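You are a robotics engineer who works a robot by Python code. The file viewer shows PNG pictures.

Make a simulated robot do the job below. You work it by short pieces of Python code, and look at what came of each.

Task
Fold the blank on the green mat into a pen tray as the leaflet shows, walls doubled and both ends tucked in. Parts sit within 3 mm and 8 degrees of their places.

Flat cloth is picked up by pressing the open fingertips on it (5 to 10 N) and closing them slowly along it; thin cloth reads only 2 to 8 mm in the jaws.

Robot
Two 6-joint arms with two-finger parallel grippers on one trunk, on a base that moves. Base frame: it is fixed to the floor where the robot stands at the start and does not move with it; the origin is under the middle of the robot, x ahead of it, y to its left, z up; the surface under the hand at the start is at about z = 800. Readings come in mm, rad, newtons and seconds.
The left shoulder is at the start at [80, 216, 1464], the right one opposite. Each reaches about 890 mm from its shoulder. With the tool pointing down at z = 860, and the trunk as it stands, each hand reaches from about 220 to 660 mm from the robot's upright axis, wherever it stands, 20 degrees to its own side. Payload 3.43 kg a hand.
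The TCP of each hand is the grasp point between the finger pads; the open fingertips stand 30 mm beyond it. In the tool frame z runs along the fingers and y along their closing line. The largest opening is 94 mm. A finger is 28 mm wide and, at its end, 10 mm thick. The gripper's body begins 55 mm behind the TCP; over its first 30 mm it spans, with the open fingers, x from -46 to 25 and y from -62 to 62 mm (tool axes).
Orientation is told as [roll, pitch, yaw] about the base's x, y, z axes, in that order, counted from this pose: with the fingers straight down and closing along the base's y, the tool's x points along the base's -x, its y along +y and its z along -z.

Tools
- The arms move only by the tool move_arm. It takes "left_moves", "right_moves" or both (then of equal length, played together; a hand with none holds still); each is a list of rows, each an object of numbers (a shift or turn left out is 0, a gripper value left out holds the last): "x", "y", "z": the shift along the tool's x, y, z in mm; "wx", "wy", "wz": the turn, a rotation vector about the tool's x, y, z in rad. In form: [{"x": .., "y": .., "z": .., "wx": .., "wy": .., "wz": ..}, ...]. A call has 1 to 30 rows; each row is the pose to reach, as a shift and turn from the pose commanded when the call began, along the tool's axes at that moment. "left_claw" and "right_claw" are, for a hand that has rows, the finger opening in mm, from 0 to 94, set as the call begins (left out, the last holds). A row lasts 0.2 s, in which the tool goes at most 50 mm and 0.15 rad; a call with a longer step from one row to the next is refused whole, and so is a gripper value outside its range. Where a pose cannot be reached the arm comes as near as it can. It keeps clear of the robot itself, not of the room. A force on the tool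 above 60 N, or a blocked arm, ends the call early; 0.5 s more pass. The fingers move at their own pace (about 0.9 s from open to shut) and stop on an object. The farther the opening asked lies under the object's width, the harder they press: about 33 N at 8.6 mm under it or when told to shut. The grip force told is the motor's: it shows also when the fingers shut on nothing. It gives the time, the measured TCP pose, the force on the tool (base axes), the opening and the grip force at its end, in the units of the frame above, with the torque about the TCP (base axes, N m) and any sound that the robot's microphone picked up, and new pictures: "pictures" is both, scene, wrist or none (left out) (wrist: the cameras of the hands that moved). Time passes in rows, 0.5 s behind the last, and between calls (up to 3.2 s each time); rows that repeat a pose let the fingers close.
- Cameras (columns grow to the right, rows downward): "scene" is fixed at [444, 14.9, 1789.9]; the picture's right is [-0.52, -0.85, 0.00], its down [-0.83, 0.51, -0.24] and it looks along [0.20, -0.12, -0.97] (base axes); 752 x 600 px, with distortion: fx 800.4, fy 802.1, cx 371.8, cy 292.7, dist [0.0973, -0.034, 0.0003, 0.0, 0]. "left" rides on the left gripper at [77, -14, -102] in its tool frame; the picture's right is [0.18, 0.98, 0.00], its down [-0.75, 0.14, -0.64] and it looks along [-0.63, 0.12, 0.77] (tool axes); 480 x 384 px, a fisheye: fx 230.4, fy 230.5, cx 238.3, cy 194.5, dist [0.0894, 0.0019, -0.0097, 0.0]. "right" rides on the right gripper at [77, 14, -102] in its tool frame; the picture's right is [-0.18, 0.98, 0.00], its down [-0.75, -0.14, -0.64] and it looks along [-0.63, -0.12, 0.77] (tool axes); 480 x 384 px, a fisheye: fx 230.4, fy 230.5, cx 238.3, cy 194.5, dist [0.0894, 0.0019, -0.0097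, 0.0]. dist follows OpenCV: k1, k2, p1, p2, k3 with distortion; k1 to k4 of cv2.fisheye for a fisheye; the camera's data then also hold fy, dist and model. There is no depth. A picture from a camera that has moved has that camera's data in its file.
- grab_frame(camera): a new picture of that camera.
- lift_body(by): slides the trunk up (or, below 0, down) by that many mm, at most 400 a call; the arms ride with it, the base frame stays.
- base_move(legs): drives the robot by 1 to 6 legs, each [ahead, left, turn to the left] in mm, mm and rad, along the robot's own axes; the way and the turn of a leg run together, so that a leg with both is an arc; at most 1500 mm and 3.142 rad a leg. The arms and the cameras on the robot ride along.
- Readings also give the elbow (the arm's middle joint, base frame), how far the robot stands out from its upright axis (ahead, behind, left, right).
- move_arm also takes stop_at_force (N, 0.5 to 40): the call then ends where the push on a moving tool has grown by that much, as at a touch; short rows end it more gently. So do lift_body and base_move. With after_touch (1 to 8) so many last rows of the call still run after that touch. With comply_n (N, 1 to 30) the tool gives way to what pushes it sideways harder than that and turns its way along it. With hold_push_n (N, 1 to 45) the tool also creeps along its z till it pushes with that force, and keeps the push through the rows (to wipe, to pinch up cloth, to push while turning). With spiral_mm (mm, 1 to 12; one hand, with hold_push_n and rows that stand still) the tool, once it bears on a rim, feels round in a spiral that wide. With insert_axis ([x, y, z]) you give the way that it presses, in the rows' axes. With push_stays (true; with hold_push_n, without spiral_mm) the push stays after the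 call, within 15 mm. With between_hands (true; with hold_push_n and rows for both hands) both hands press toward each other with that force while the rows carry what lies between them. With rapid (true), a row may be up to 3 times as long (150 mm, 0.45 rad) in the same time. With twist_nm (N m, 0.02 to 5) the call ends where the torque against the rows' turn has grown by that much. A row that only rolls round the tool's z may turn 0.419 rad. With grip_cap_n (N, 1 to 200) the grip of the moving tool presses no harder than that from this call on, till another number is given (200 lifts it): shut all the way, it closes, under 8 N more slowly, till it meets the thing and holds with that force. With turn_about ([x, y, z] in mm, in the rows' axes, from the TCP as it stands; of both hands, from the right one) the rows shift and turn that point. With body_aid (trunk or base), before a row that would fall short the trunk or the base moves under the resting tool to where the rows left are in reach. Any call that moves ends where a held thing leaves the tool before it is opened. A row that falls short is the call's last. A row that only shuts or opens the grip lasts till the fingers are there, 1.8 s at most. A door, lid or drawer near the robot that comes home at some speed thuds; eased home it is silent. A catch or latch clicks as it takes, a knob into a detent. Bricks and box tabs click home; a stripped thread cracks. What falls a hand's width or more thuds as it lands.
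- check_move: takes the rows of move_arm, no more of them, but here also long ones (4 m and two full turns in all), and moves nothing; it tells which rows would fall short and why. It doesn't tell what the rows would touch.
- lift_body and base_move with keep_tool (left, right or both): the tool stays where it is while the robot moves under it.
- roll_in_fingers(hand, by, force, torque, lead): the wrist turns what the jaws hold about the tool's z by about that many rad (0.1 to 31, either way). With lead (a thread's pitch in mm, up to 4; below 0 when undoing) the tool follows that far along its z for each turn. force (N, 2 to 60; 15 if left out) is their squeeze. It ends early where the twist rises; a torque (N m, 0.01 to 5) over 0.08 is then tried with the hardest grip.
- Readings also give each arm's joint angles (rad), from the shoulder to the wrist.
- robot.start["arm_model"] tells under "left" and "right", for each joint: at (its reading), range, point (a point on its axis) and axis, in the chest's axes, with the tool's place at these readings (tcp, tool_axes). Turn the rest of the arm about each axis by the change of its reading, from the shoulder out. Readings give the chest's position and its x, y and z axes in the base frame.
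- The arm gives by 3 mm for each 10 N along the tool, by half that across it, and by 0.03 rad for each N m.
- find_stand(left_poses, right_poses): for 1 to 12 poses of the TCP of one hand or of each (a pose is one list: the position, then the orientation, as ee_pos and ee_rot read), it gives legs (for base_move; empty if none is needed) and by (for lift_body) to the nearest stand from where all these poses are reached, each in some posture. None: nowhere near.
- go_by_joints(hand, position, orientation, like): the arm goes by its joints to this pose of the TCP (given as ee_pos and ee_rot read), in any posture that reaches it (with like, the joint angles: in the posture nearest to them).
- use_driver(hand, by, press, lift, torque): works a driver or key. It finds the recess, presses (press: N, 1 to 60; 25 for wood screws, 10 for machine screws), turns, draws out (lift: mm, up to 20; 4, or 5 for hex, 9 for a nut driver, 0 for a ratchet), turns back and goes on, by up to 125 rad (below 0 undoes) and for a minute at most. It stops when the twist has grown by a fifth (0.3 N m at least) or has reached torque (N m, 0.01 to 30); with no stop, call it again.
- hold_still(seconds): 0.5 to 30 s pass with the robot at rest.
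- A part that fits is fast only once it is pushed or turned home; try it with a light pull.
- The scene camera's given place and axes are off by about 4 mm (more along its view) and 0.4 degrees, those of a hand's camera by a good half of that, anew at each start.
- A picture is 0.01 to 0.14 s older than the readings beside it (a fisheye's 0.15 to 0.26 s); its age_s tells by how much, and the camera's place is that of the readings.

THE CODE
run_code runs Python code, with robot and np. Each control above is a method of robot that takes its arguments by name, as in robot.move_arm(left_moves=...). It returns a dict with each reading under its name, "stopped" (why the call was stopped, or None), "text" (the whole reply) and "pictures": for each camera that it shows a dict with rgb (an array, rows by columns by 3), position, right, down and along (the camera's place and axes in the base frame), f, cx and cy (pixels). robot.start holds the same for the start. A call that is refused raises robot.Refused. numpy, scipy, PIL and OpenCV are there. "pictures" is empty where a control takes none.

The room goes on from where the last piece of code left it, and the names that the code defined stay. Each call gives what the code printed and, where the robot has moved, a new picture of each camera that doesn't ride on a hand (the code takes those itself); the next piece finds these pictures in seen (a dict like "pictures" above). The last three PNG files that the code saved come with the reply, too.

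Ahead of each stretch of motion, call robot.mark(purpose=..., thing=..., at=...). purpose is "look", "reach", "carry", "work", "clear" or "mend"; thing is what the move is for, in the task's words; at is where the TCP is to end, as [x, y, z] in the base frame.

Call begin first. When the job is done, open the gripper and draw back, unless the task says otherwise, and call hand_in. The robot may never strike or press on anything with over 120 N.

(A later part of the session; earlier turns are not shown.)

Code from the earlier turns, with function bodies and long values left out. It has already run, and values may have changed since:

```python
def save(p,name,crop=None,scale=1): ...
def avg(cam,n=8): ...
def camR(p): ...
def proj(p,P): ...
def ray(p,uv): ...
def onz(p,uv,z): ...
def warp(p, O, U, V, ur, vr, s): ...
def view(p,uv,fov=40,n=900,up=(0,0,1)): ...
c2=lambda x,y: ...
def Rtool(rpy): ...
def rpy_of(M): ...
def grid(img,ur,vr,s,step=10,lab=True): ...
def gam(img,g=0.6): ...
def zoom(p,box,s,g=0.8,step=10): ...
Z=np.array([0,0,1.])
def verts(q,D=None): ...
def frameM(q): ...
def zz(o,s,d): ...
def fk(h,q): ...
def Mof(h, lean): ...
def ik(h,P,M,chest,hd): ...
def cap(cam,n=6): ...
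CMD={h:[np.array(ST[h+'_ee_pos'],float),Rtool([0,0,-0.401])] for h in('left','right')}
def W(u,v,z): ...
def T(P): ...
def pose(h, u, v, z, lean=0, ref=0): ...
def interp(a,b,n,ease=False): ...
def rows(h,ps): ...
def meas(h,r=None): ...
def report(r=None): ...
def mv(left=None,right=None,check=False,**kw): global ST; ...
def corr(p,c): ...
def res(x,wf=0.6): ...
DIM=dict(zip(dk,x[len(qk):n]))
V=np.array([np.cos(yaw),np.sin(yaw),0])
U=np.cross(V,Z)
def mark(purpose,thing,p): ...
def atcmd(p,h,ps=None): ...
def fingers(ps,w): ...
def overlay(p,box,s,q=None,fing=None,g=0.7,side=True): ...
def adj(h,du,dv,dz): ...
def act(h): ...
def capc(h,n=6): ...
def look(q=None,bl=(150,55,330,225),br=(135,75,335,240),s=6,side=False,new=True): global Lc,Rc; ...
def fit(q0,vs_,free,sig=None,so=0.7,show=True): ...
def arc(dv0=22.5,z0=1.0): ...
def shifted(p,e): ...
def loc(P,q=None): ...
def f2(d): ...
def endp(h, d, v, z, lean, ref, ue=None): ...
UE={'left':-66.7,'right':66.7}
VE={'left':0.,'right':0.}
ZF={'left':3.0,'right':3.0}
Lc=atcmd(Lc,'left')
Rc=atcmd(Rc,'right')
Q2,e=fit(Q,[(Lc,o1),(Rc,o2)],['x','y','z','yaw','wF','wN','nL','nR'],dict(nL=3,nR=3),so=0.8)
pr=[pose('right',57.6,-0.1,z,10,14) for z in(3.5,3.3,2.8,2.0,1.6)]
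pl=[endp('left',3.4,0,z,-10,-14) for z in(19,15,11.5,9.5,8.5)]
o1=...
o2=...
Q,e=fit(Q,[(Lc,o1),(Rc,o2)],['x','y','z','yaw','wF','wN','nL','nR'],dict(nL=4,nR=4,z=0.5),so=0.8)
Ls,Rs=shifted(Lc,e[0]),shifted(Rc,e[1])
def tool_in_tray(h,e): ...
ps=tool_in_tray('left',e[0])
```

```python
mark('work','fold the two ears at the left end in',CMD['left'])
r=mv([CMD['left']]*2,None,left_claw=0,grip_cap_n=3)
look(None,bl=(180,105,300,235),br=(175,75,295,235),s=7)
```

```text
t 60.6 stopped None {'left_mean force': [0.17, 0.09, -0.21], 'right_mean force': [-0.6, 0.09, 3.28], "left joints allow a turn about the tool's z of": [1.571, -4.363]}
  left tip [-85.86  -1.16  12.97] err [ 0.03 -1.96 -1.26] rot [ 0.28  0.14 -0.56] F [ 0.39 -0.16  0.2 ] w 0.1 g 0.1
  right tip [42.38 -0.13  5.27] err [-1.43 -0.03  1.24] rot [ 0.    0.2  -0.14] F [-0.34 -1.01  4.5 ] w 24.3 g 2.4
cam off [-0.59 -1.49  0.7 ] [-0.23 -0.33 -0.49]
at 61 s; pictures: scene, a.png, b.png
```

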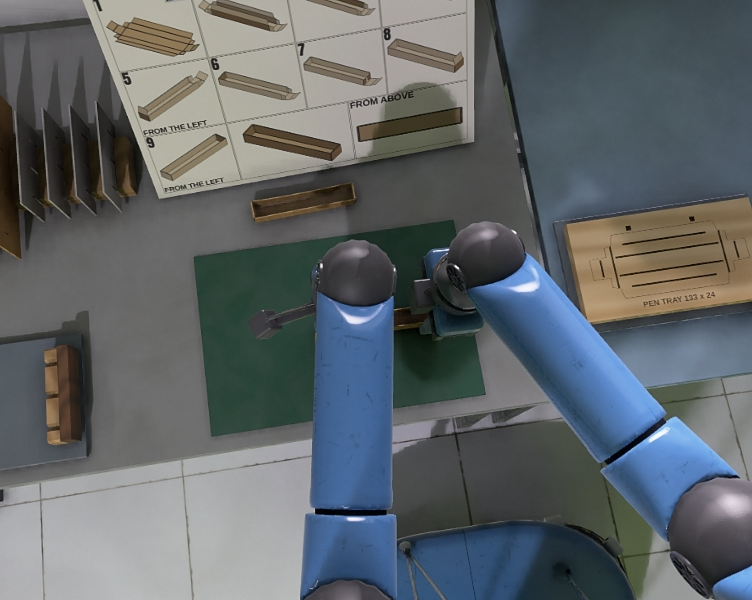

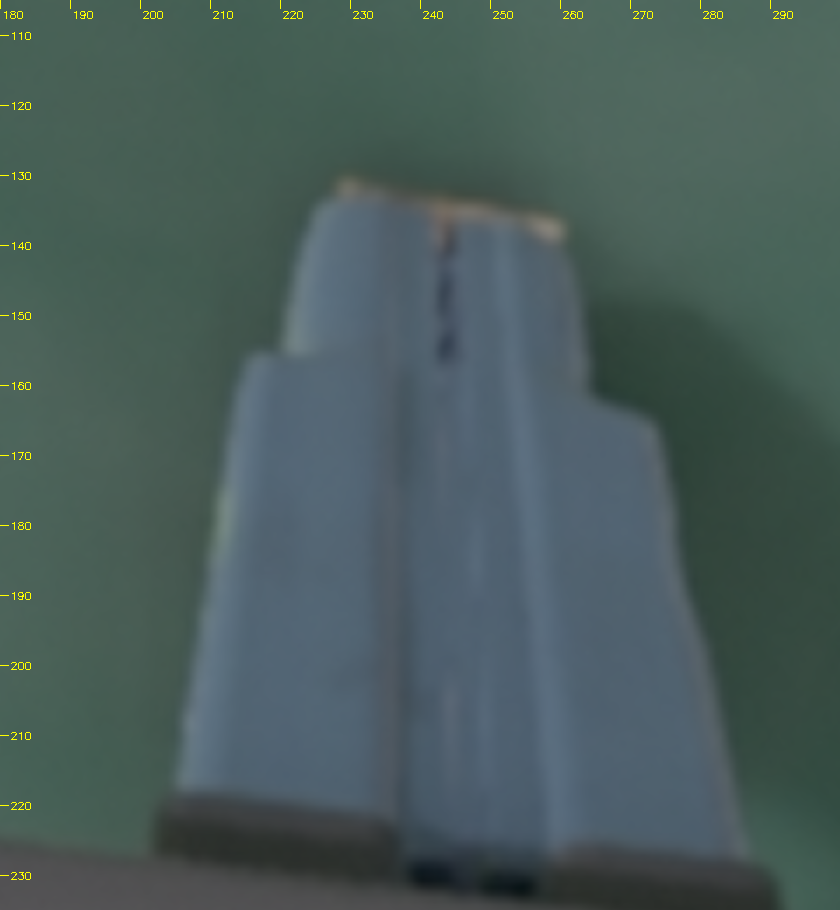

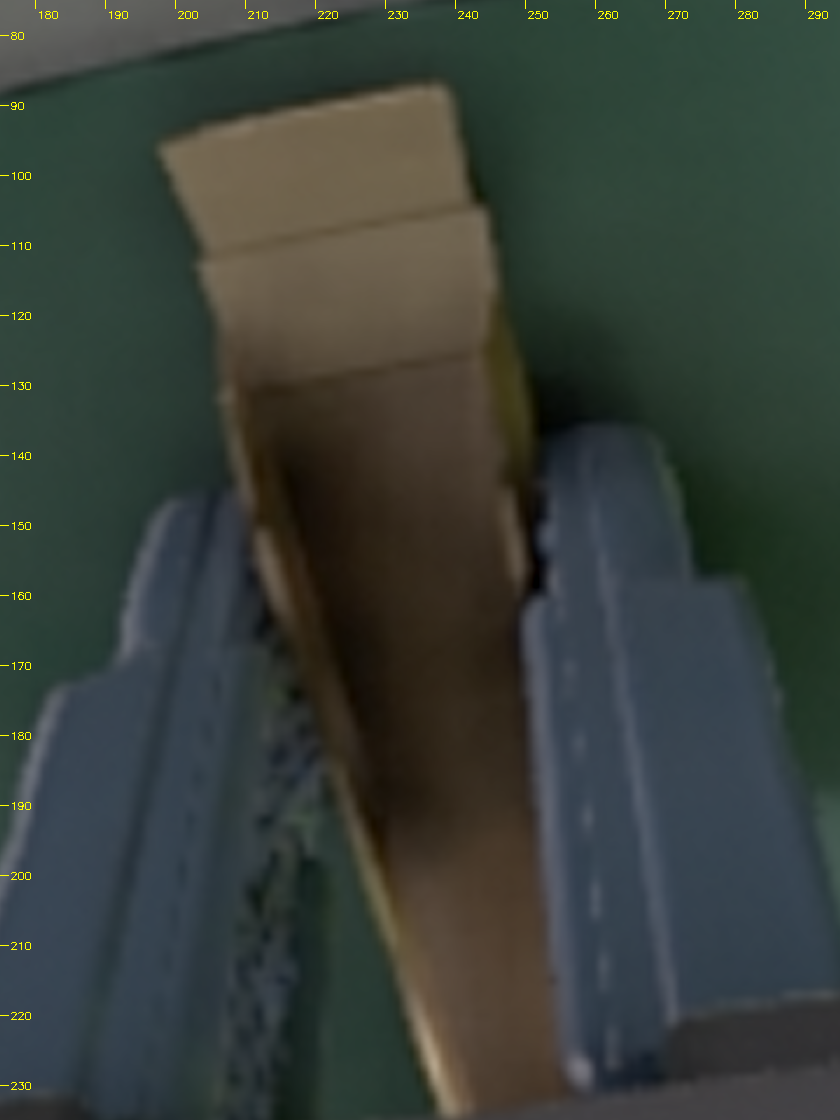

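```python
Sc=cap('scene')
save(overlay(Rc,(195,110,262,235),9,dict(Q,wF=94,wN=94)),'a.png'); save(overlay(Sc,(385,295,430,340),14,dict(Q,wF=94,wN=94)),'b.png')
save(overlay(shifted(Lc,e[0]),(215,120,275,165),12,dict(Q,nL=0),fingers(ps,0)),'c.png')
```

```text
at 61 s; pictures: a.png, b.png, c.png
```

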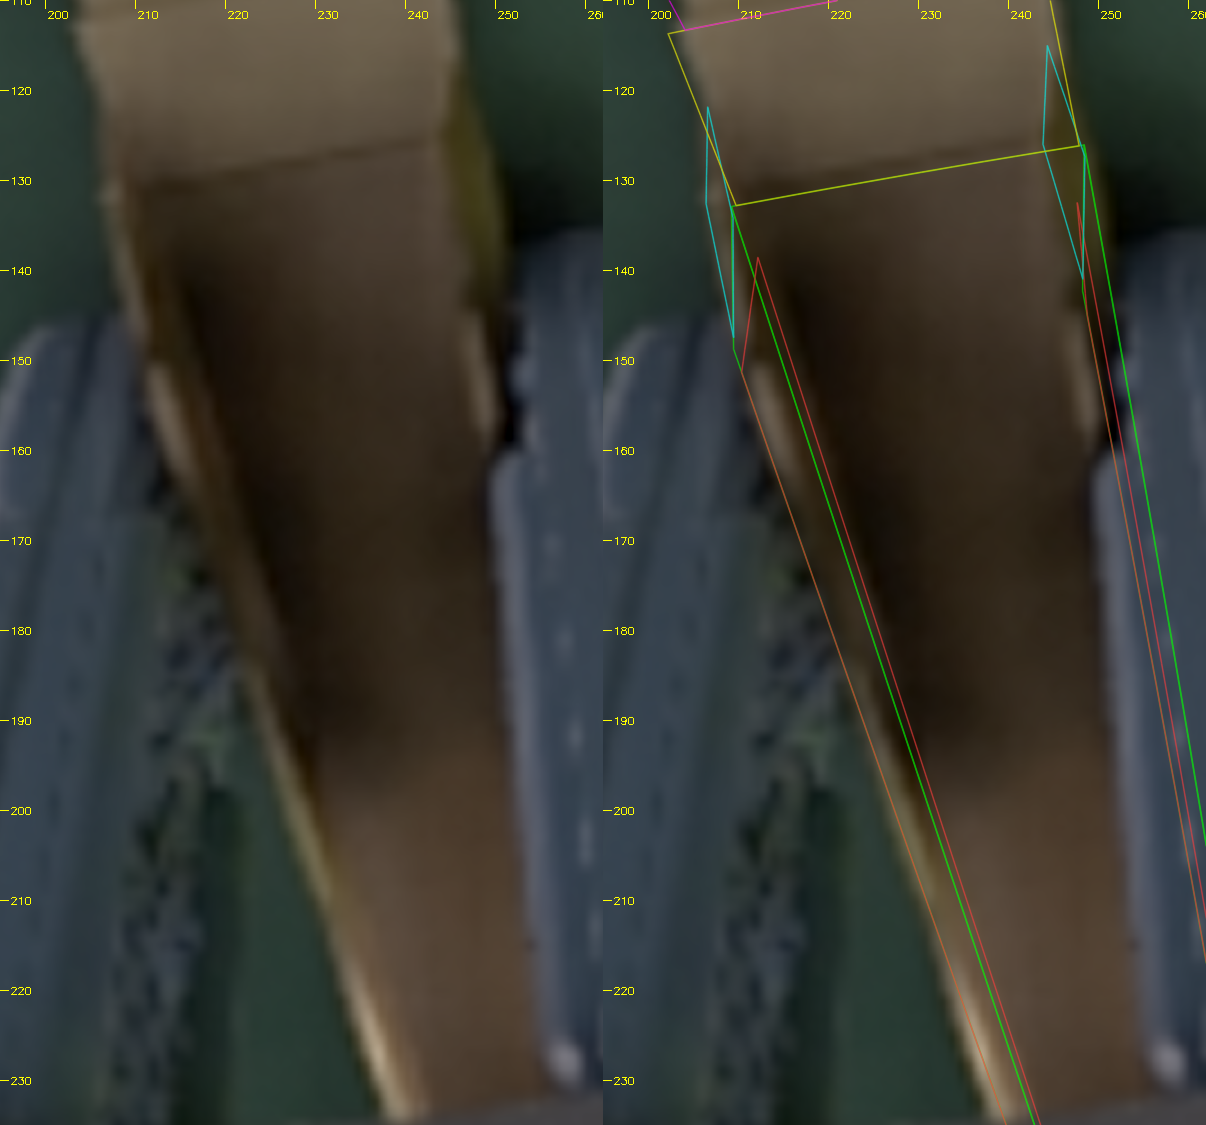

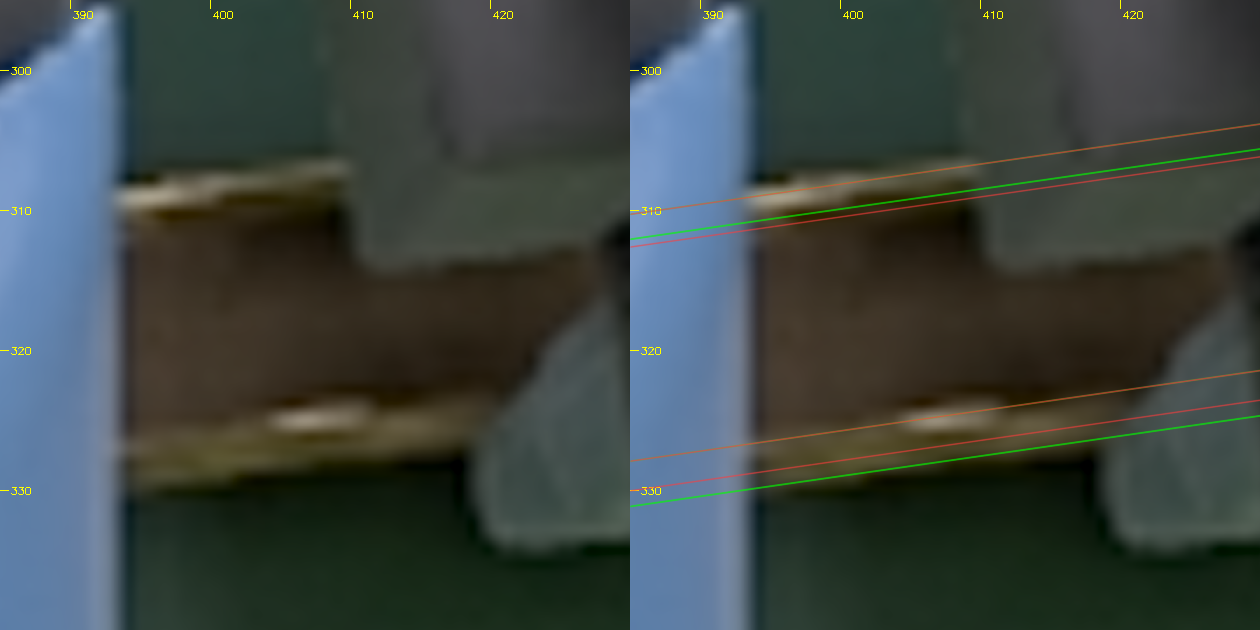

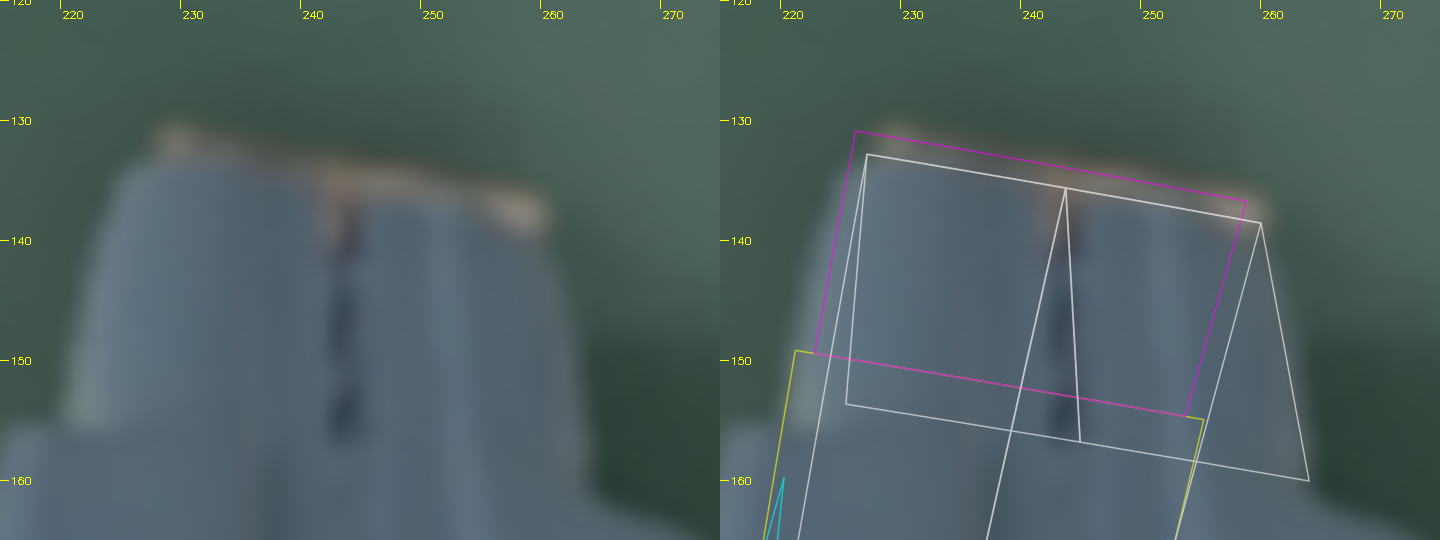

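```python
VE['left']+=1.4
pl=[endp('left',d,v,z,l,-14) for d,v,z,l in((3.3,-0.5,8.5,-9.5),(3.0,0,8.3,-8),(2.4,0,8,-6),(1.6,0,7.6,-3.5),(0.7,0,7.3,-1),(-0.3,0,7.2,0),(-1.2,0,7.2,0),(-2,0,7.2,0),(-2.6,0,7.2,0))]
mark('work','overbend the two ears at the left end',pl[-1])
r=mv(pl+[pl[-1]]*3,None,left_claw=0,grip_cap_n=200)
look(None,bl=(180,105,300,235),br=(175,75,295,235),s=7)
Sc=cap('scene'); save(zoom(Sc,(280,280,440,360),8),'c.png')
```

```text
t 63.8 stopped None {'left_mean force': [0.27, -0.34, 0.23], 'right_mean force': [-0.5, 0.18, 3.16], "left joints allow a turn about the tool's z of": [1.396, -4.363]}
  left tip [-81.14   0.38   9.9 ] err [-1.04 -1.82 -0.6 ] rot [ 0.17  0.17 -0.28] F [ 0.5  0.1 -0.4] w 0.1 g 0.0
  right tip [42.35 -0.04  5.27] err [-1.47  0.06  1.24] rot [ 0.    0.2  -0.14] F [-0.24 -0.21  2.8 ] w 24.3 g 2.1
cam off [-0.62 -0.8   0.3 ] [-0.23 -0.38  0.19]
at 64 s; pictures: scene, a.png, b.png, c.png
```

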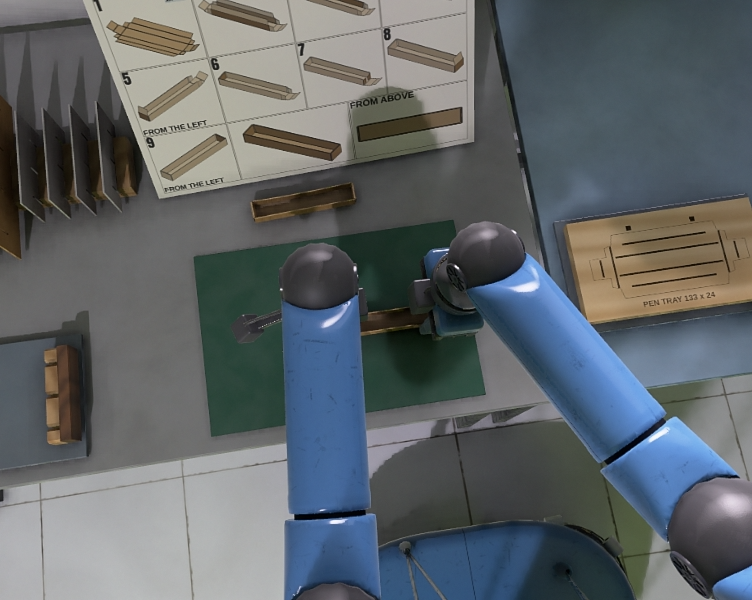

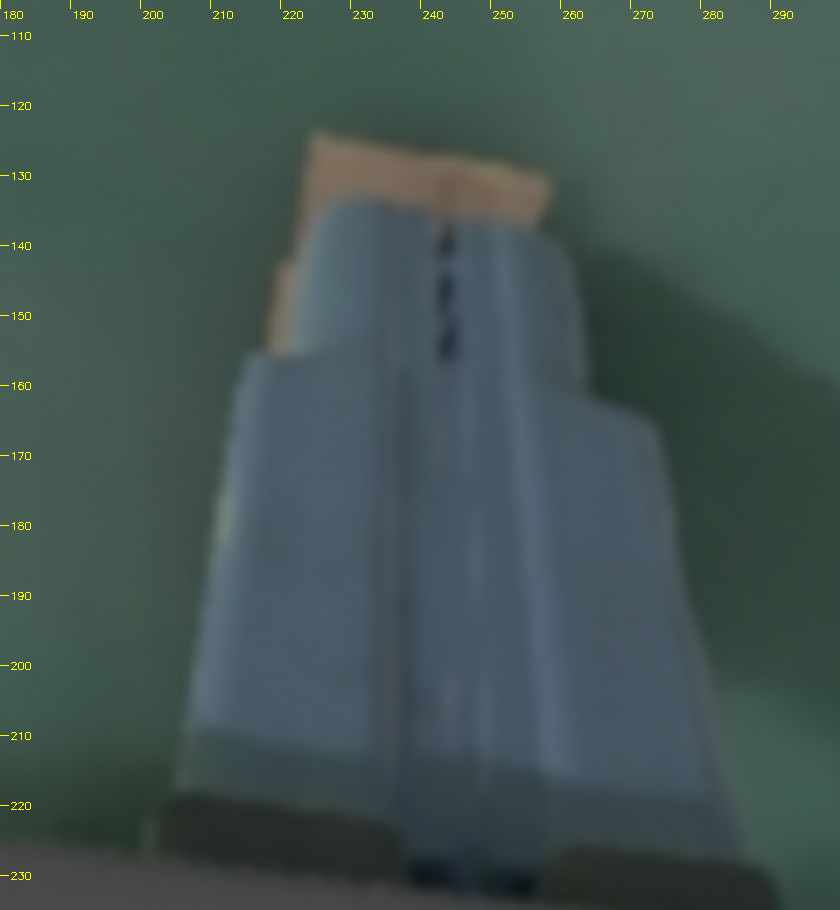

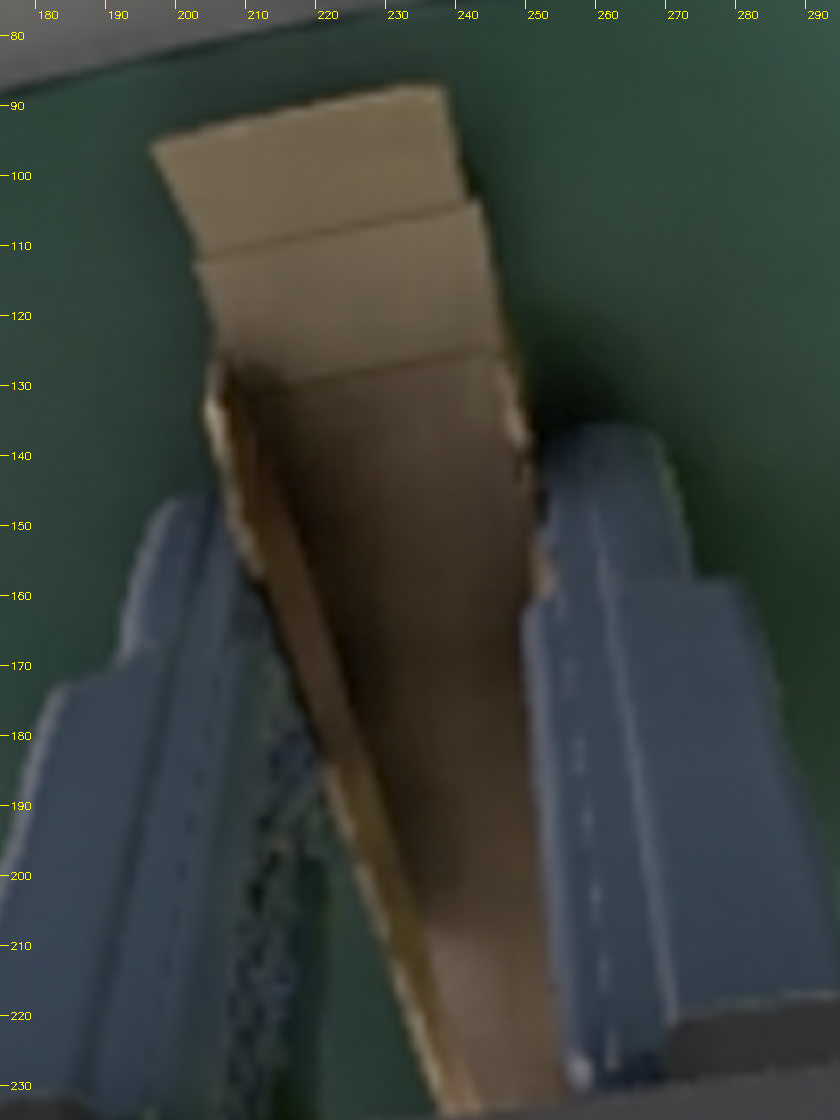

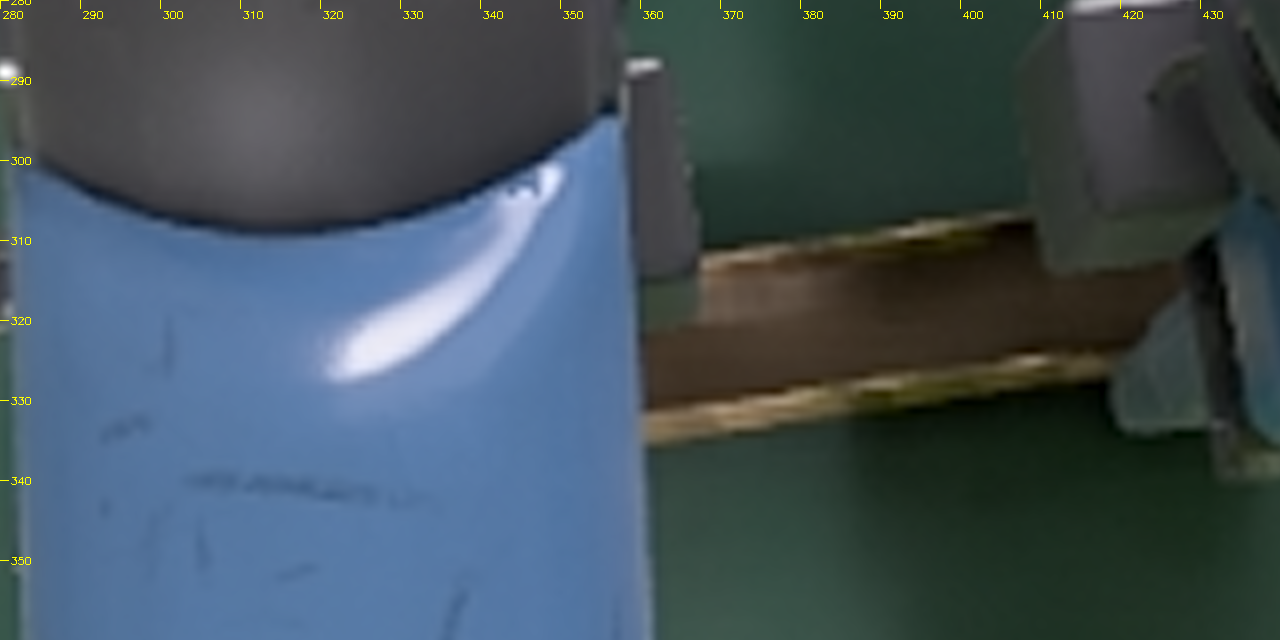

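```python
VE['left']-=0.8
pl=[endp('left',d,v,z,0,-14) for d,v,z in((-0.5,0.8,7.6),(2.5,0.6,9),(8,0.3,12),(17,0,14),(27,0,14),(33,0,11),(35,0,6),(35,0,2))]
mark('reach','end wall at the left end',pl[-1])
r=mv(pl[:3],None)
r=mv(pl[3:],None,left_claw=28)
look(None,bl=(180,135,290,235),br=(175,75,295,235),s=9)
Sc=cap('scene'); save(zoom(Sc,(300,295,380,355),14),'b.png')
```

```text
t 64.9 stopped None {"left joints allow a turn about the tool's z of": [1.396, -4.363]}
  left tip [-90.71   1.64  14.5 ] err [-0.01 -0.06 -0.8 ] rot [ 0.23  0.29 -0.45] F [-0.42 -0.29  0.8 ] w 0.1 g 0.0
  right tip [42.35 -0.04  5.27] err [-1.47  0.06  1.24] rot [ 0.    0.2  -0.14] F [-0.99 -0.74  3.6 ] w 24.3 g 1.3
t 66.2 stopped None {"left joints allow a turn about the tool's z of": [1.396, -4.538]}
  left tip [-117.47    1.55    4.4 ] err [ 0.23  0.15 -0.9 ] rot [ 0.12  0.29 -0.45] F [ 0.11 -1.04 -0.4 ] w 28.2 g 0.0
  right tip [42.35 -0.04  5.27] err [-1.47  0.06  1.24] rot [ 0.    0.2  -0.14] F [ 0.35 -0.07  3.1 ] w 24.3 g 2.1
cam off [0.24 0.24 1.1 ] [-0.25 -0.36 -0.03]
at 66 s; pictures: scene, a.png, b.png
```

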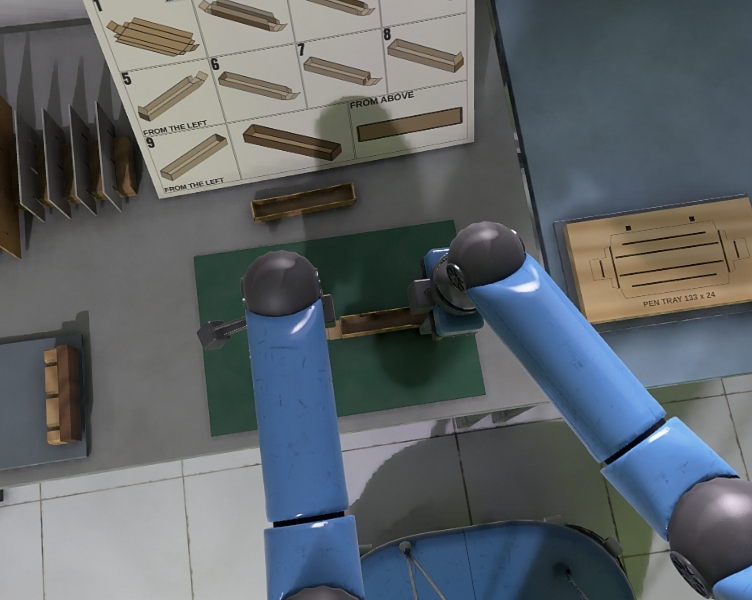

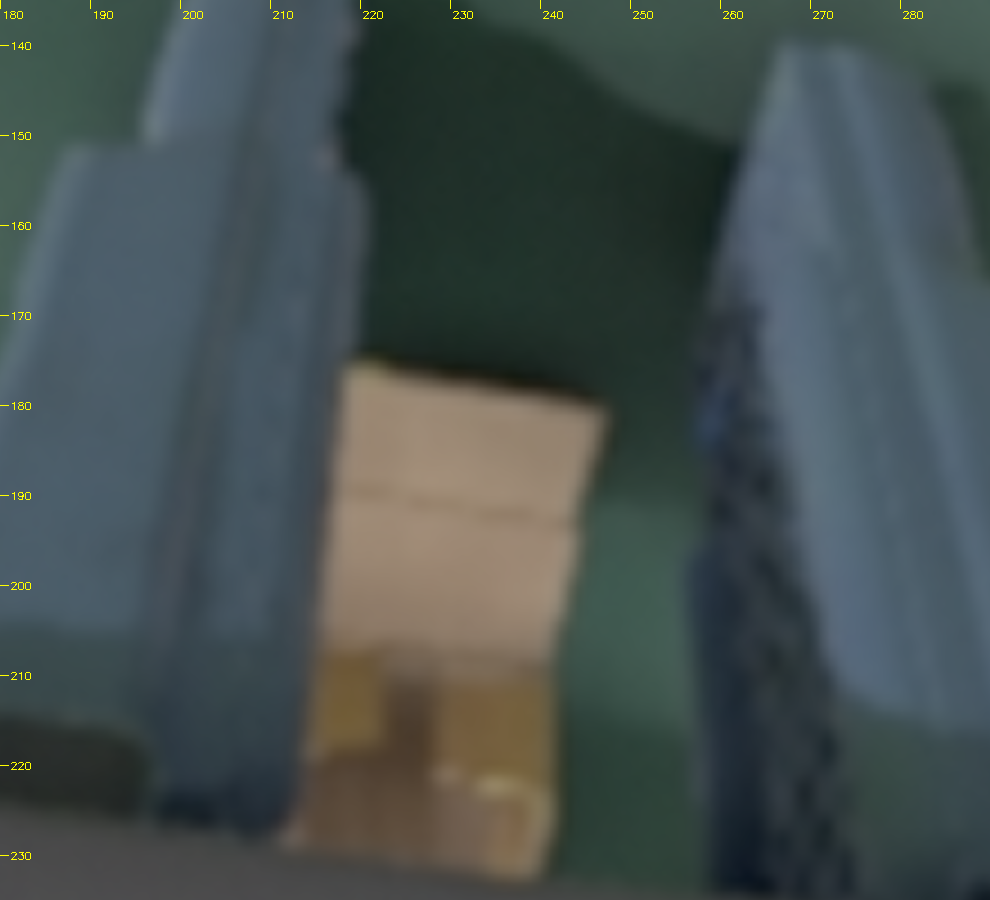

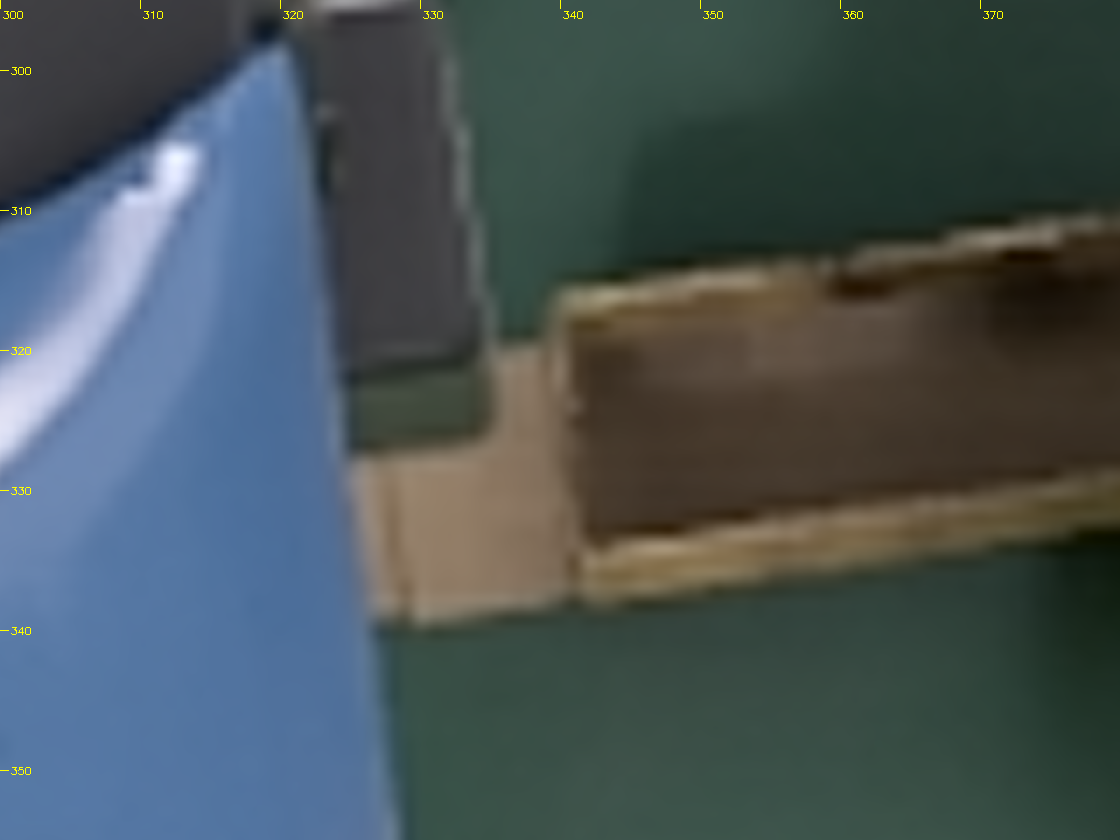

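```python
o1=zz((180,135),9,dict(tFL=(611,402),nFL=(583,525),mFL=(553,664),e1FL=(434,772),e1NL=(378,752),e0FL=(440,682),i0FL=(542,815)))
o2=zz((175,75),7,dict(tFR=(150,147),tNR=(443,83),nFR=(192,263),nNR=(482,202)))
Q.update(eFL=88,eNL=85,nL=10,wF=93,wN=93)
Q,e=fit(Q,[(Lc,o1),(Rc,o2)],['x','y','z','yaw','wF','nL','tL','eFL','eNL'],dict(tL=3,z=0.3),so=0.8)
ps=tool_in_tray('left',e[0]); vs=verts(Q); print(loc(vs['tFL']),loc(vs['nFL']))
save(overlay(shifted(Lc,e[0]),(200,160,265,235),11,Q,fingers(ps,28)),'a.png'); save(overlay(Sc,(315,305,365,350),14,Q),'b.png')
```

```text
x 604.8+-0.6; y -115.2+-0.7; z 803.1+-0.3; yaw -22.7+-0.3; wF 92.4+-1.3; nL -2.8+-1.9; tL 12.7+-2.5; eFL 101.6+-3.5; eNL 91.3+-4.0
centre [-1.27 -0.05  3.11] hand offs [[1.35, -0.34, 1.2], [-1.35, 0.34, 0.45]] rms 0.73
outliers []
left inner corner d 34.4 v 1.1 z 3.4
left outer corner d 62.4 v 1.0 z 3.4
[-96.41  10.62   1.68] [-82.44  11.72  -0.77]
at 66 s; pictures: a.png, b.png
```

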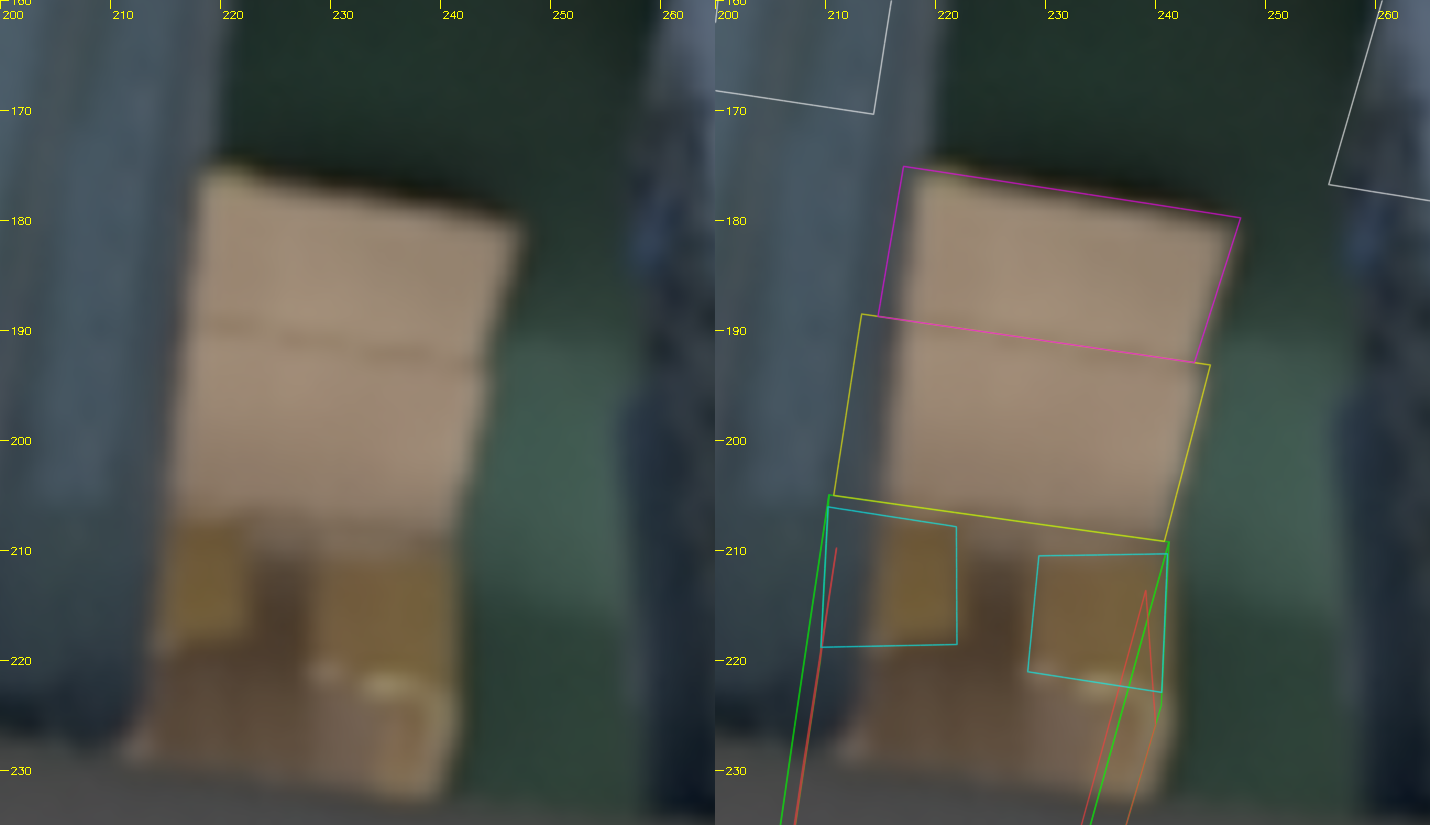

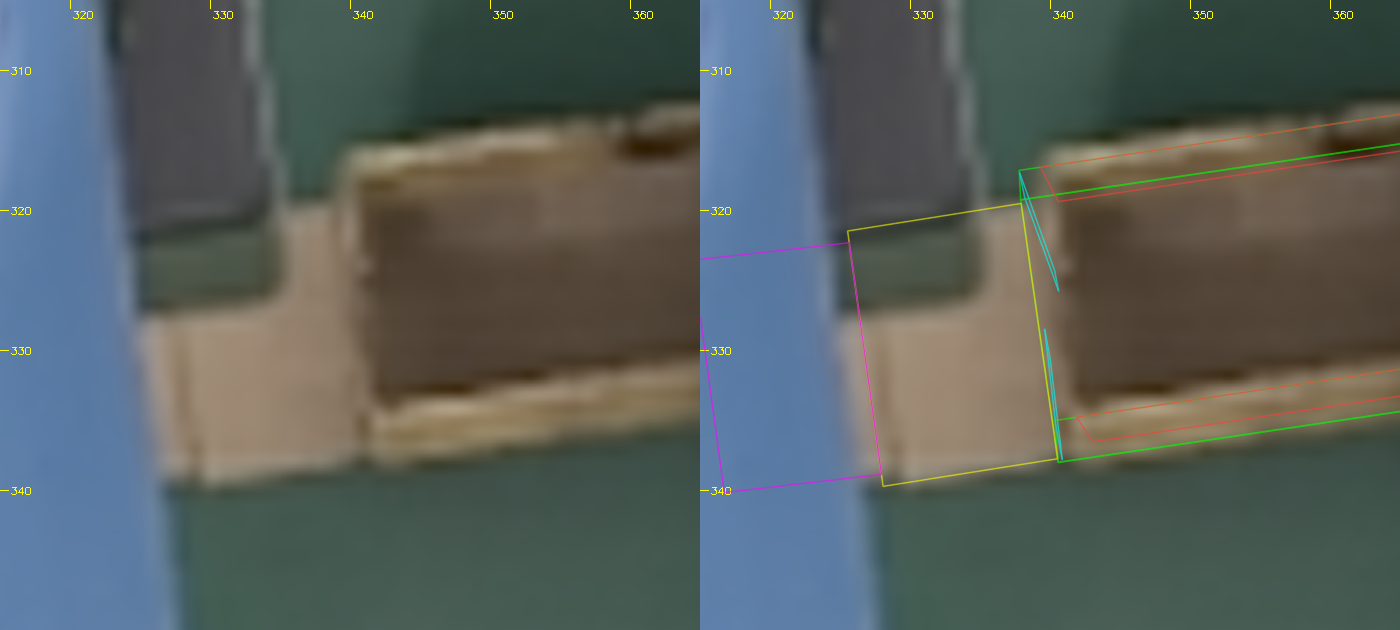

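```python
VE['left']-=0.6
pl=[endp('left',d,0,z,l,-14) for d,z,l in((34.6,1,0),(34,0,0),(33.2,-0.8,0),(32.2,-1.2,0),(31,-1.3,0),(29.8,-1.3,0),(28.9,-1.3,0),(28.5,-1.1,0),(28.2,0.2,2),(27.8,1.5,4),(27,3.5,8),(25.3,6.6,14),(23.2,9.5,20),(21.5,11.2,23))]
mark('work','fold the left end wall up',endp('left',1,0,11,20,-14))
r=mv(pl,None,left_claw=0,grip_cap_n=200)
look(None,bl=(180,120,300,235),br=(175,75,295,235),s=8)
Sc=cap('scene'); save(overlay(Sc,(305,300,365,355),12,dict(Q,nL=15,tL=40)),'b.png')
```

```text
t 69.2 stopped None {"left joints allow a turn about the tool's z of": [1.222, -4.712]}
  left tip [-103.05    0.31    9.88] err [ 0.04 -0.49  0.85] rot [ 0.21  0.02 -0.36] F [-0.64  0.49  0.3 ] w 0.2 g 25.8
  right tip [42.53 -0.03  5.26] err [-1.29  0.07  1.23] rot [-0.06  0.03 -0.19] F [ 0.62 -0.18  3.7 ] w 24.3 g 2.0
cam off [-1.87  1.36 -0.25] [-0.31 -0.34 -0.15]
at 69 s; pictures: scene, a.png, b.png
```

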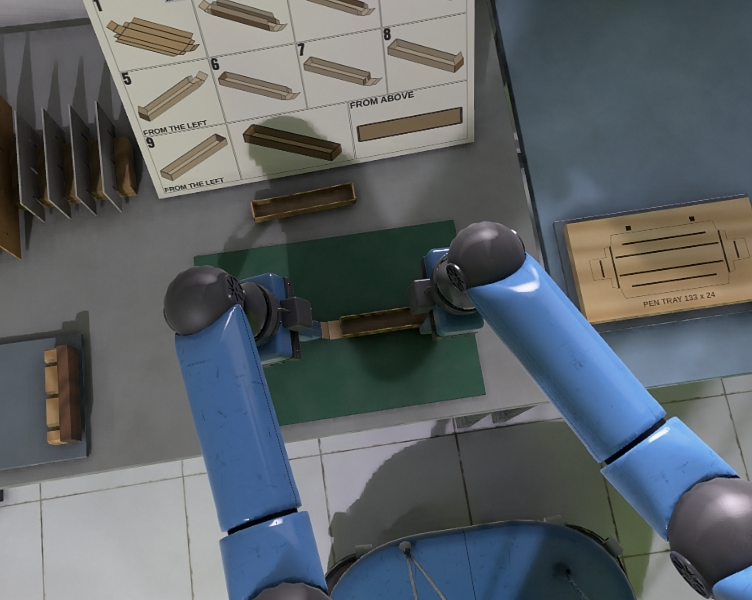

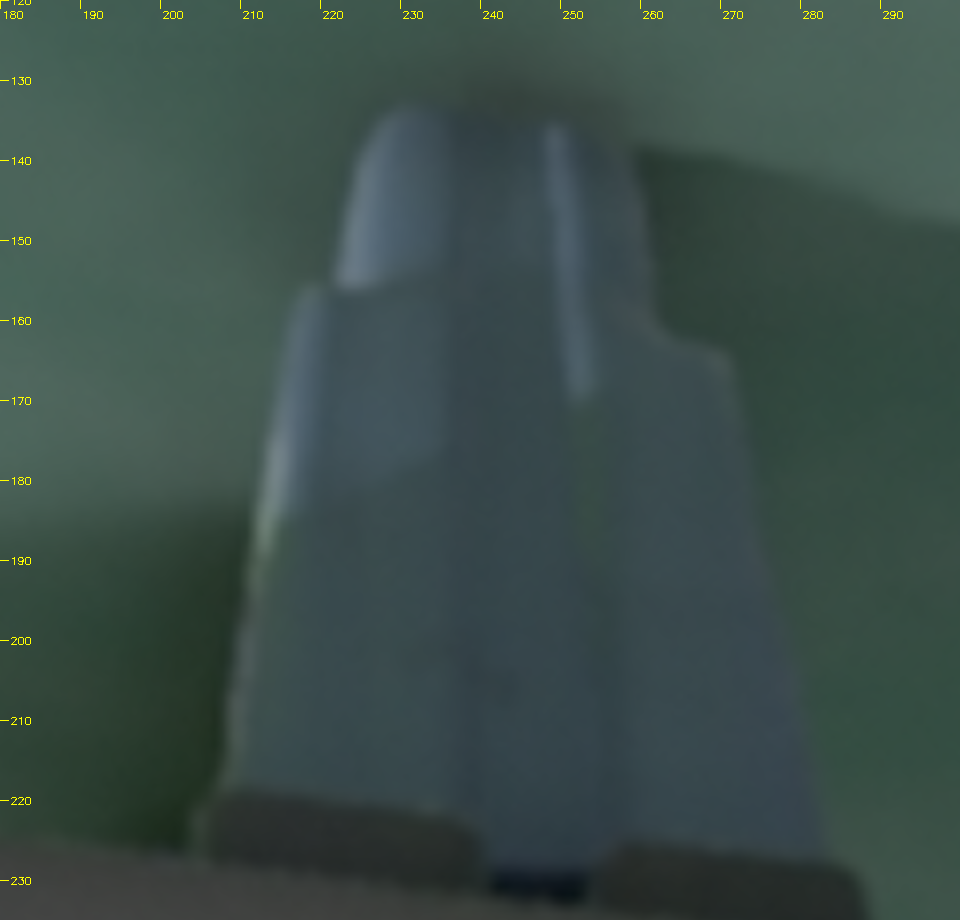

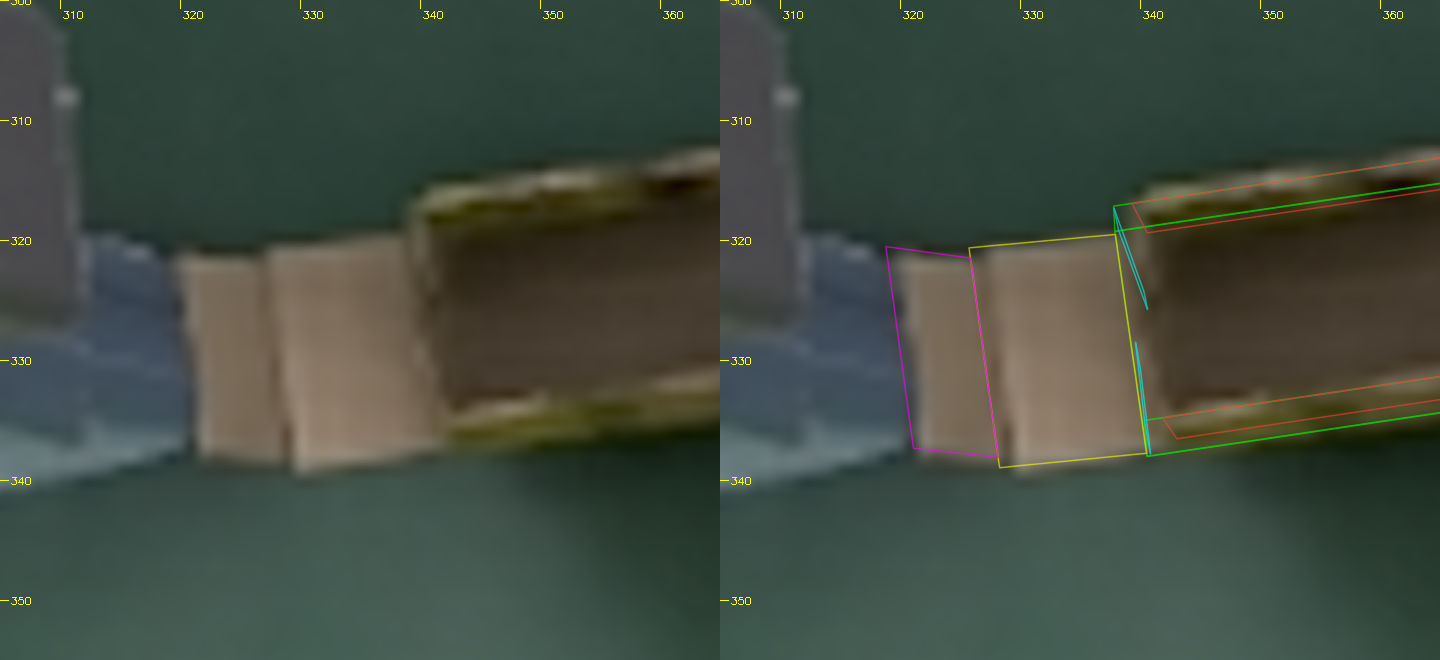

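```python
def pol(r,a): return r*np.cos(np.radians(a)),r*np.sin(np.radians(a))
pl=[endp('left',pol(r,a)[0],0,pol(r,a)[1],l,-14) for r,a,l in((24.2,33,23),(24.1,40,22),(23.9,48,21),(23.6,56,20),(23.3,63,19),(23,68,18))]
r=mv(pl,None)
Q['x'],Q['y']=np.array([Q['x'],Q['y']])+U[:2]*1.0
def sc(q,box=(305,300,365,355),s=12,name='b.png'):
    global Sc
    Sc=cap('scene',10); save(overlay(Sc,box,s,q),name)
sc(dict(Q,nL=50,tL=50))
```

```text
t 70.7 stopped None {"left joints allow a turn about the tool's z of": [1.222, -4.538]}
  left tip [-91.06   0.4   20.17] err [-0.43 -0.4  -0.13] rot [ 0.49  0.01 -0.58] F [-0.12  0.28  0.3 ] w 0.2 g 25.4
  right tip [42.47 -0.03  5.27] err [-1.35  0.07  1.24] rot [-0.06  0.14 -0.19] F [-0.15 -0.17  2.9 ] w 24.3 g 1.7
at 71 s; pictures: scene, b.png
```

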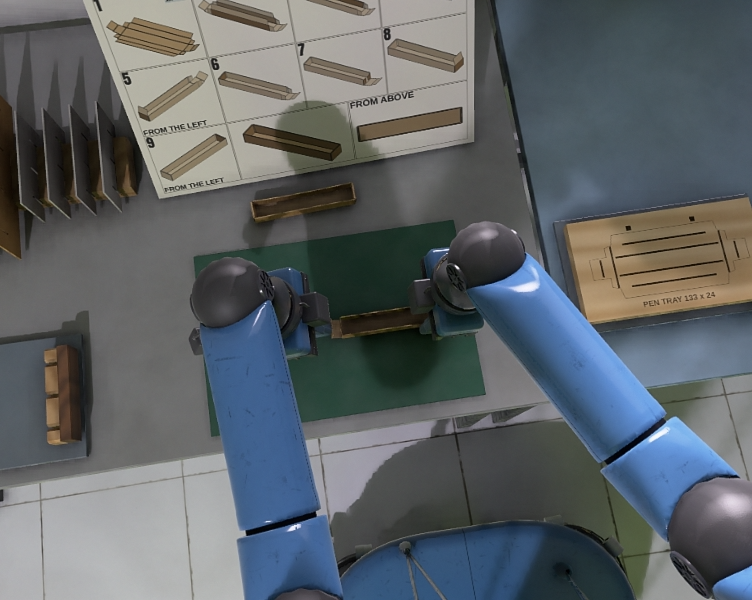

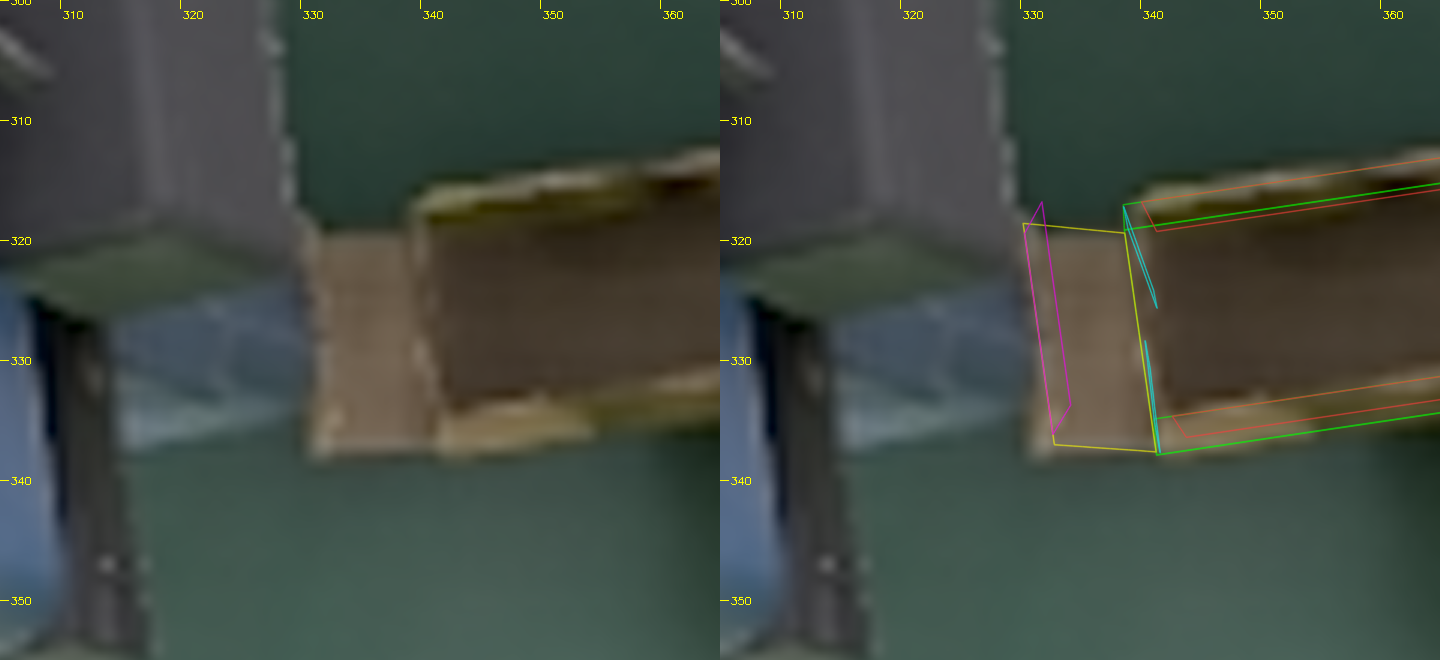

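```python
PUSH=((13,19,16),(18,14,13),(21,8,9),(21,3,5),(19,1.8,4),(17,1.8,4),(15.5,2.6,5),(14,4,7),(12,5.5,9),(9,7,10),(5.5,8,10),(2.5,8.7,10),(0.8,9.5,10))
pl=[endp('left',d,0,z,l,-14) for d,z,l in PUSH]
mark('work','fold the left end wall up',pl[-1])
r=mv(pl,None)
sc(dict(Q,nL=90,tL=45)); Lc=capc('left'); Rc=capc('right'); save(zoom(Lc,(180,120,300,235),7),'a.png')
```

```text
t 73.6 stopped None {"left joints allow a turn about the tool's z of": [1.396, -4.538]}
  left tip [-84.24   0.05   9.55] err [-0.95 -0.75 -0.82] rot [ 0.06  0.09 -0.33] F [-0.69 -0.94 -0.1 ] w 0.2 g 25.6
  right tip [42.47 -0.03  5.27] err [-1.35  0.07  1.24] rot [-0.06  0.14 -0.19] F [0.11 0.26 3.  ] w 24.3 g 1.7
at 74 s; pictures: scene, b.png, a.png
```

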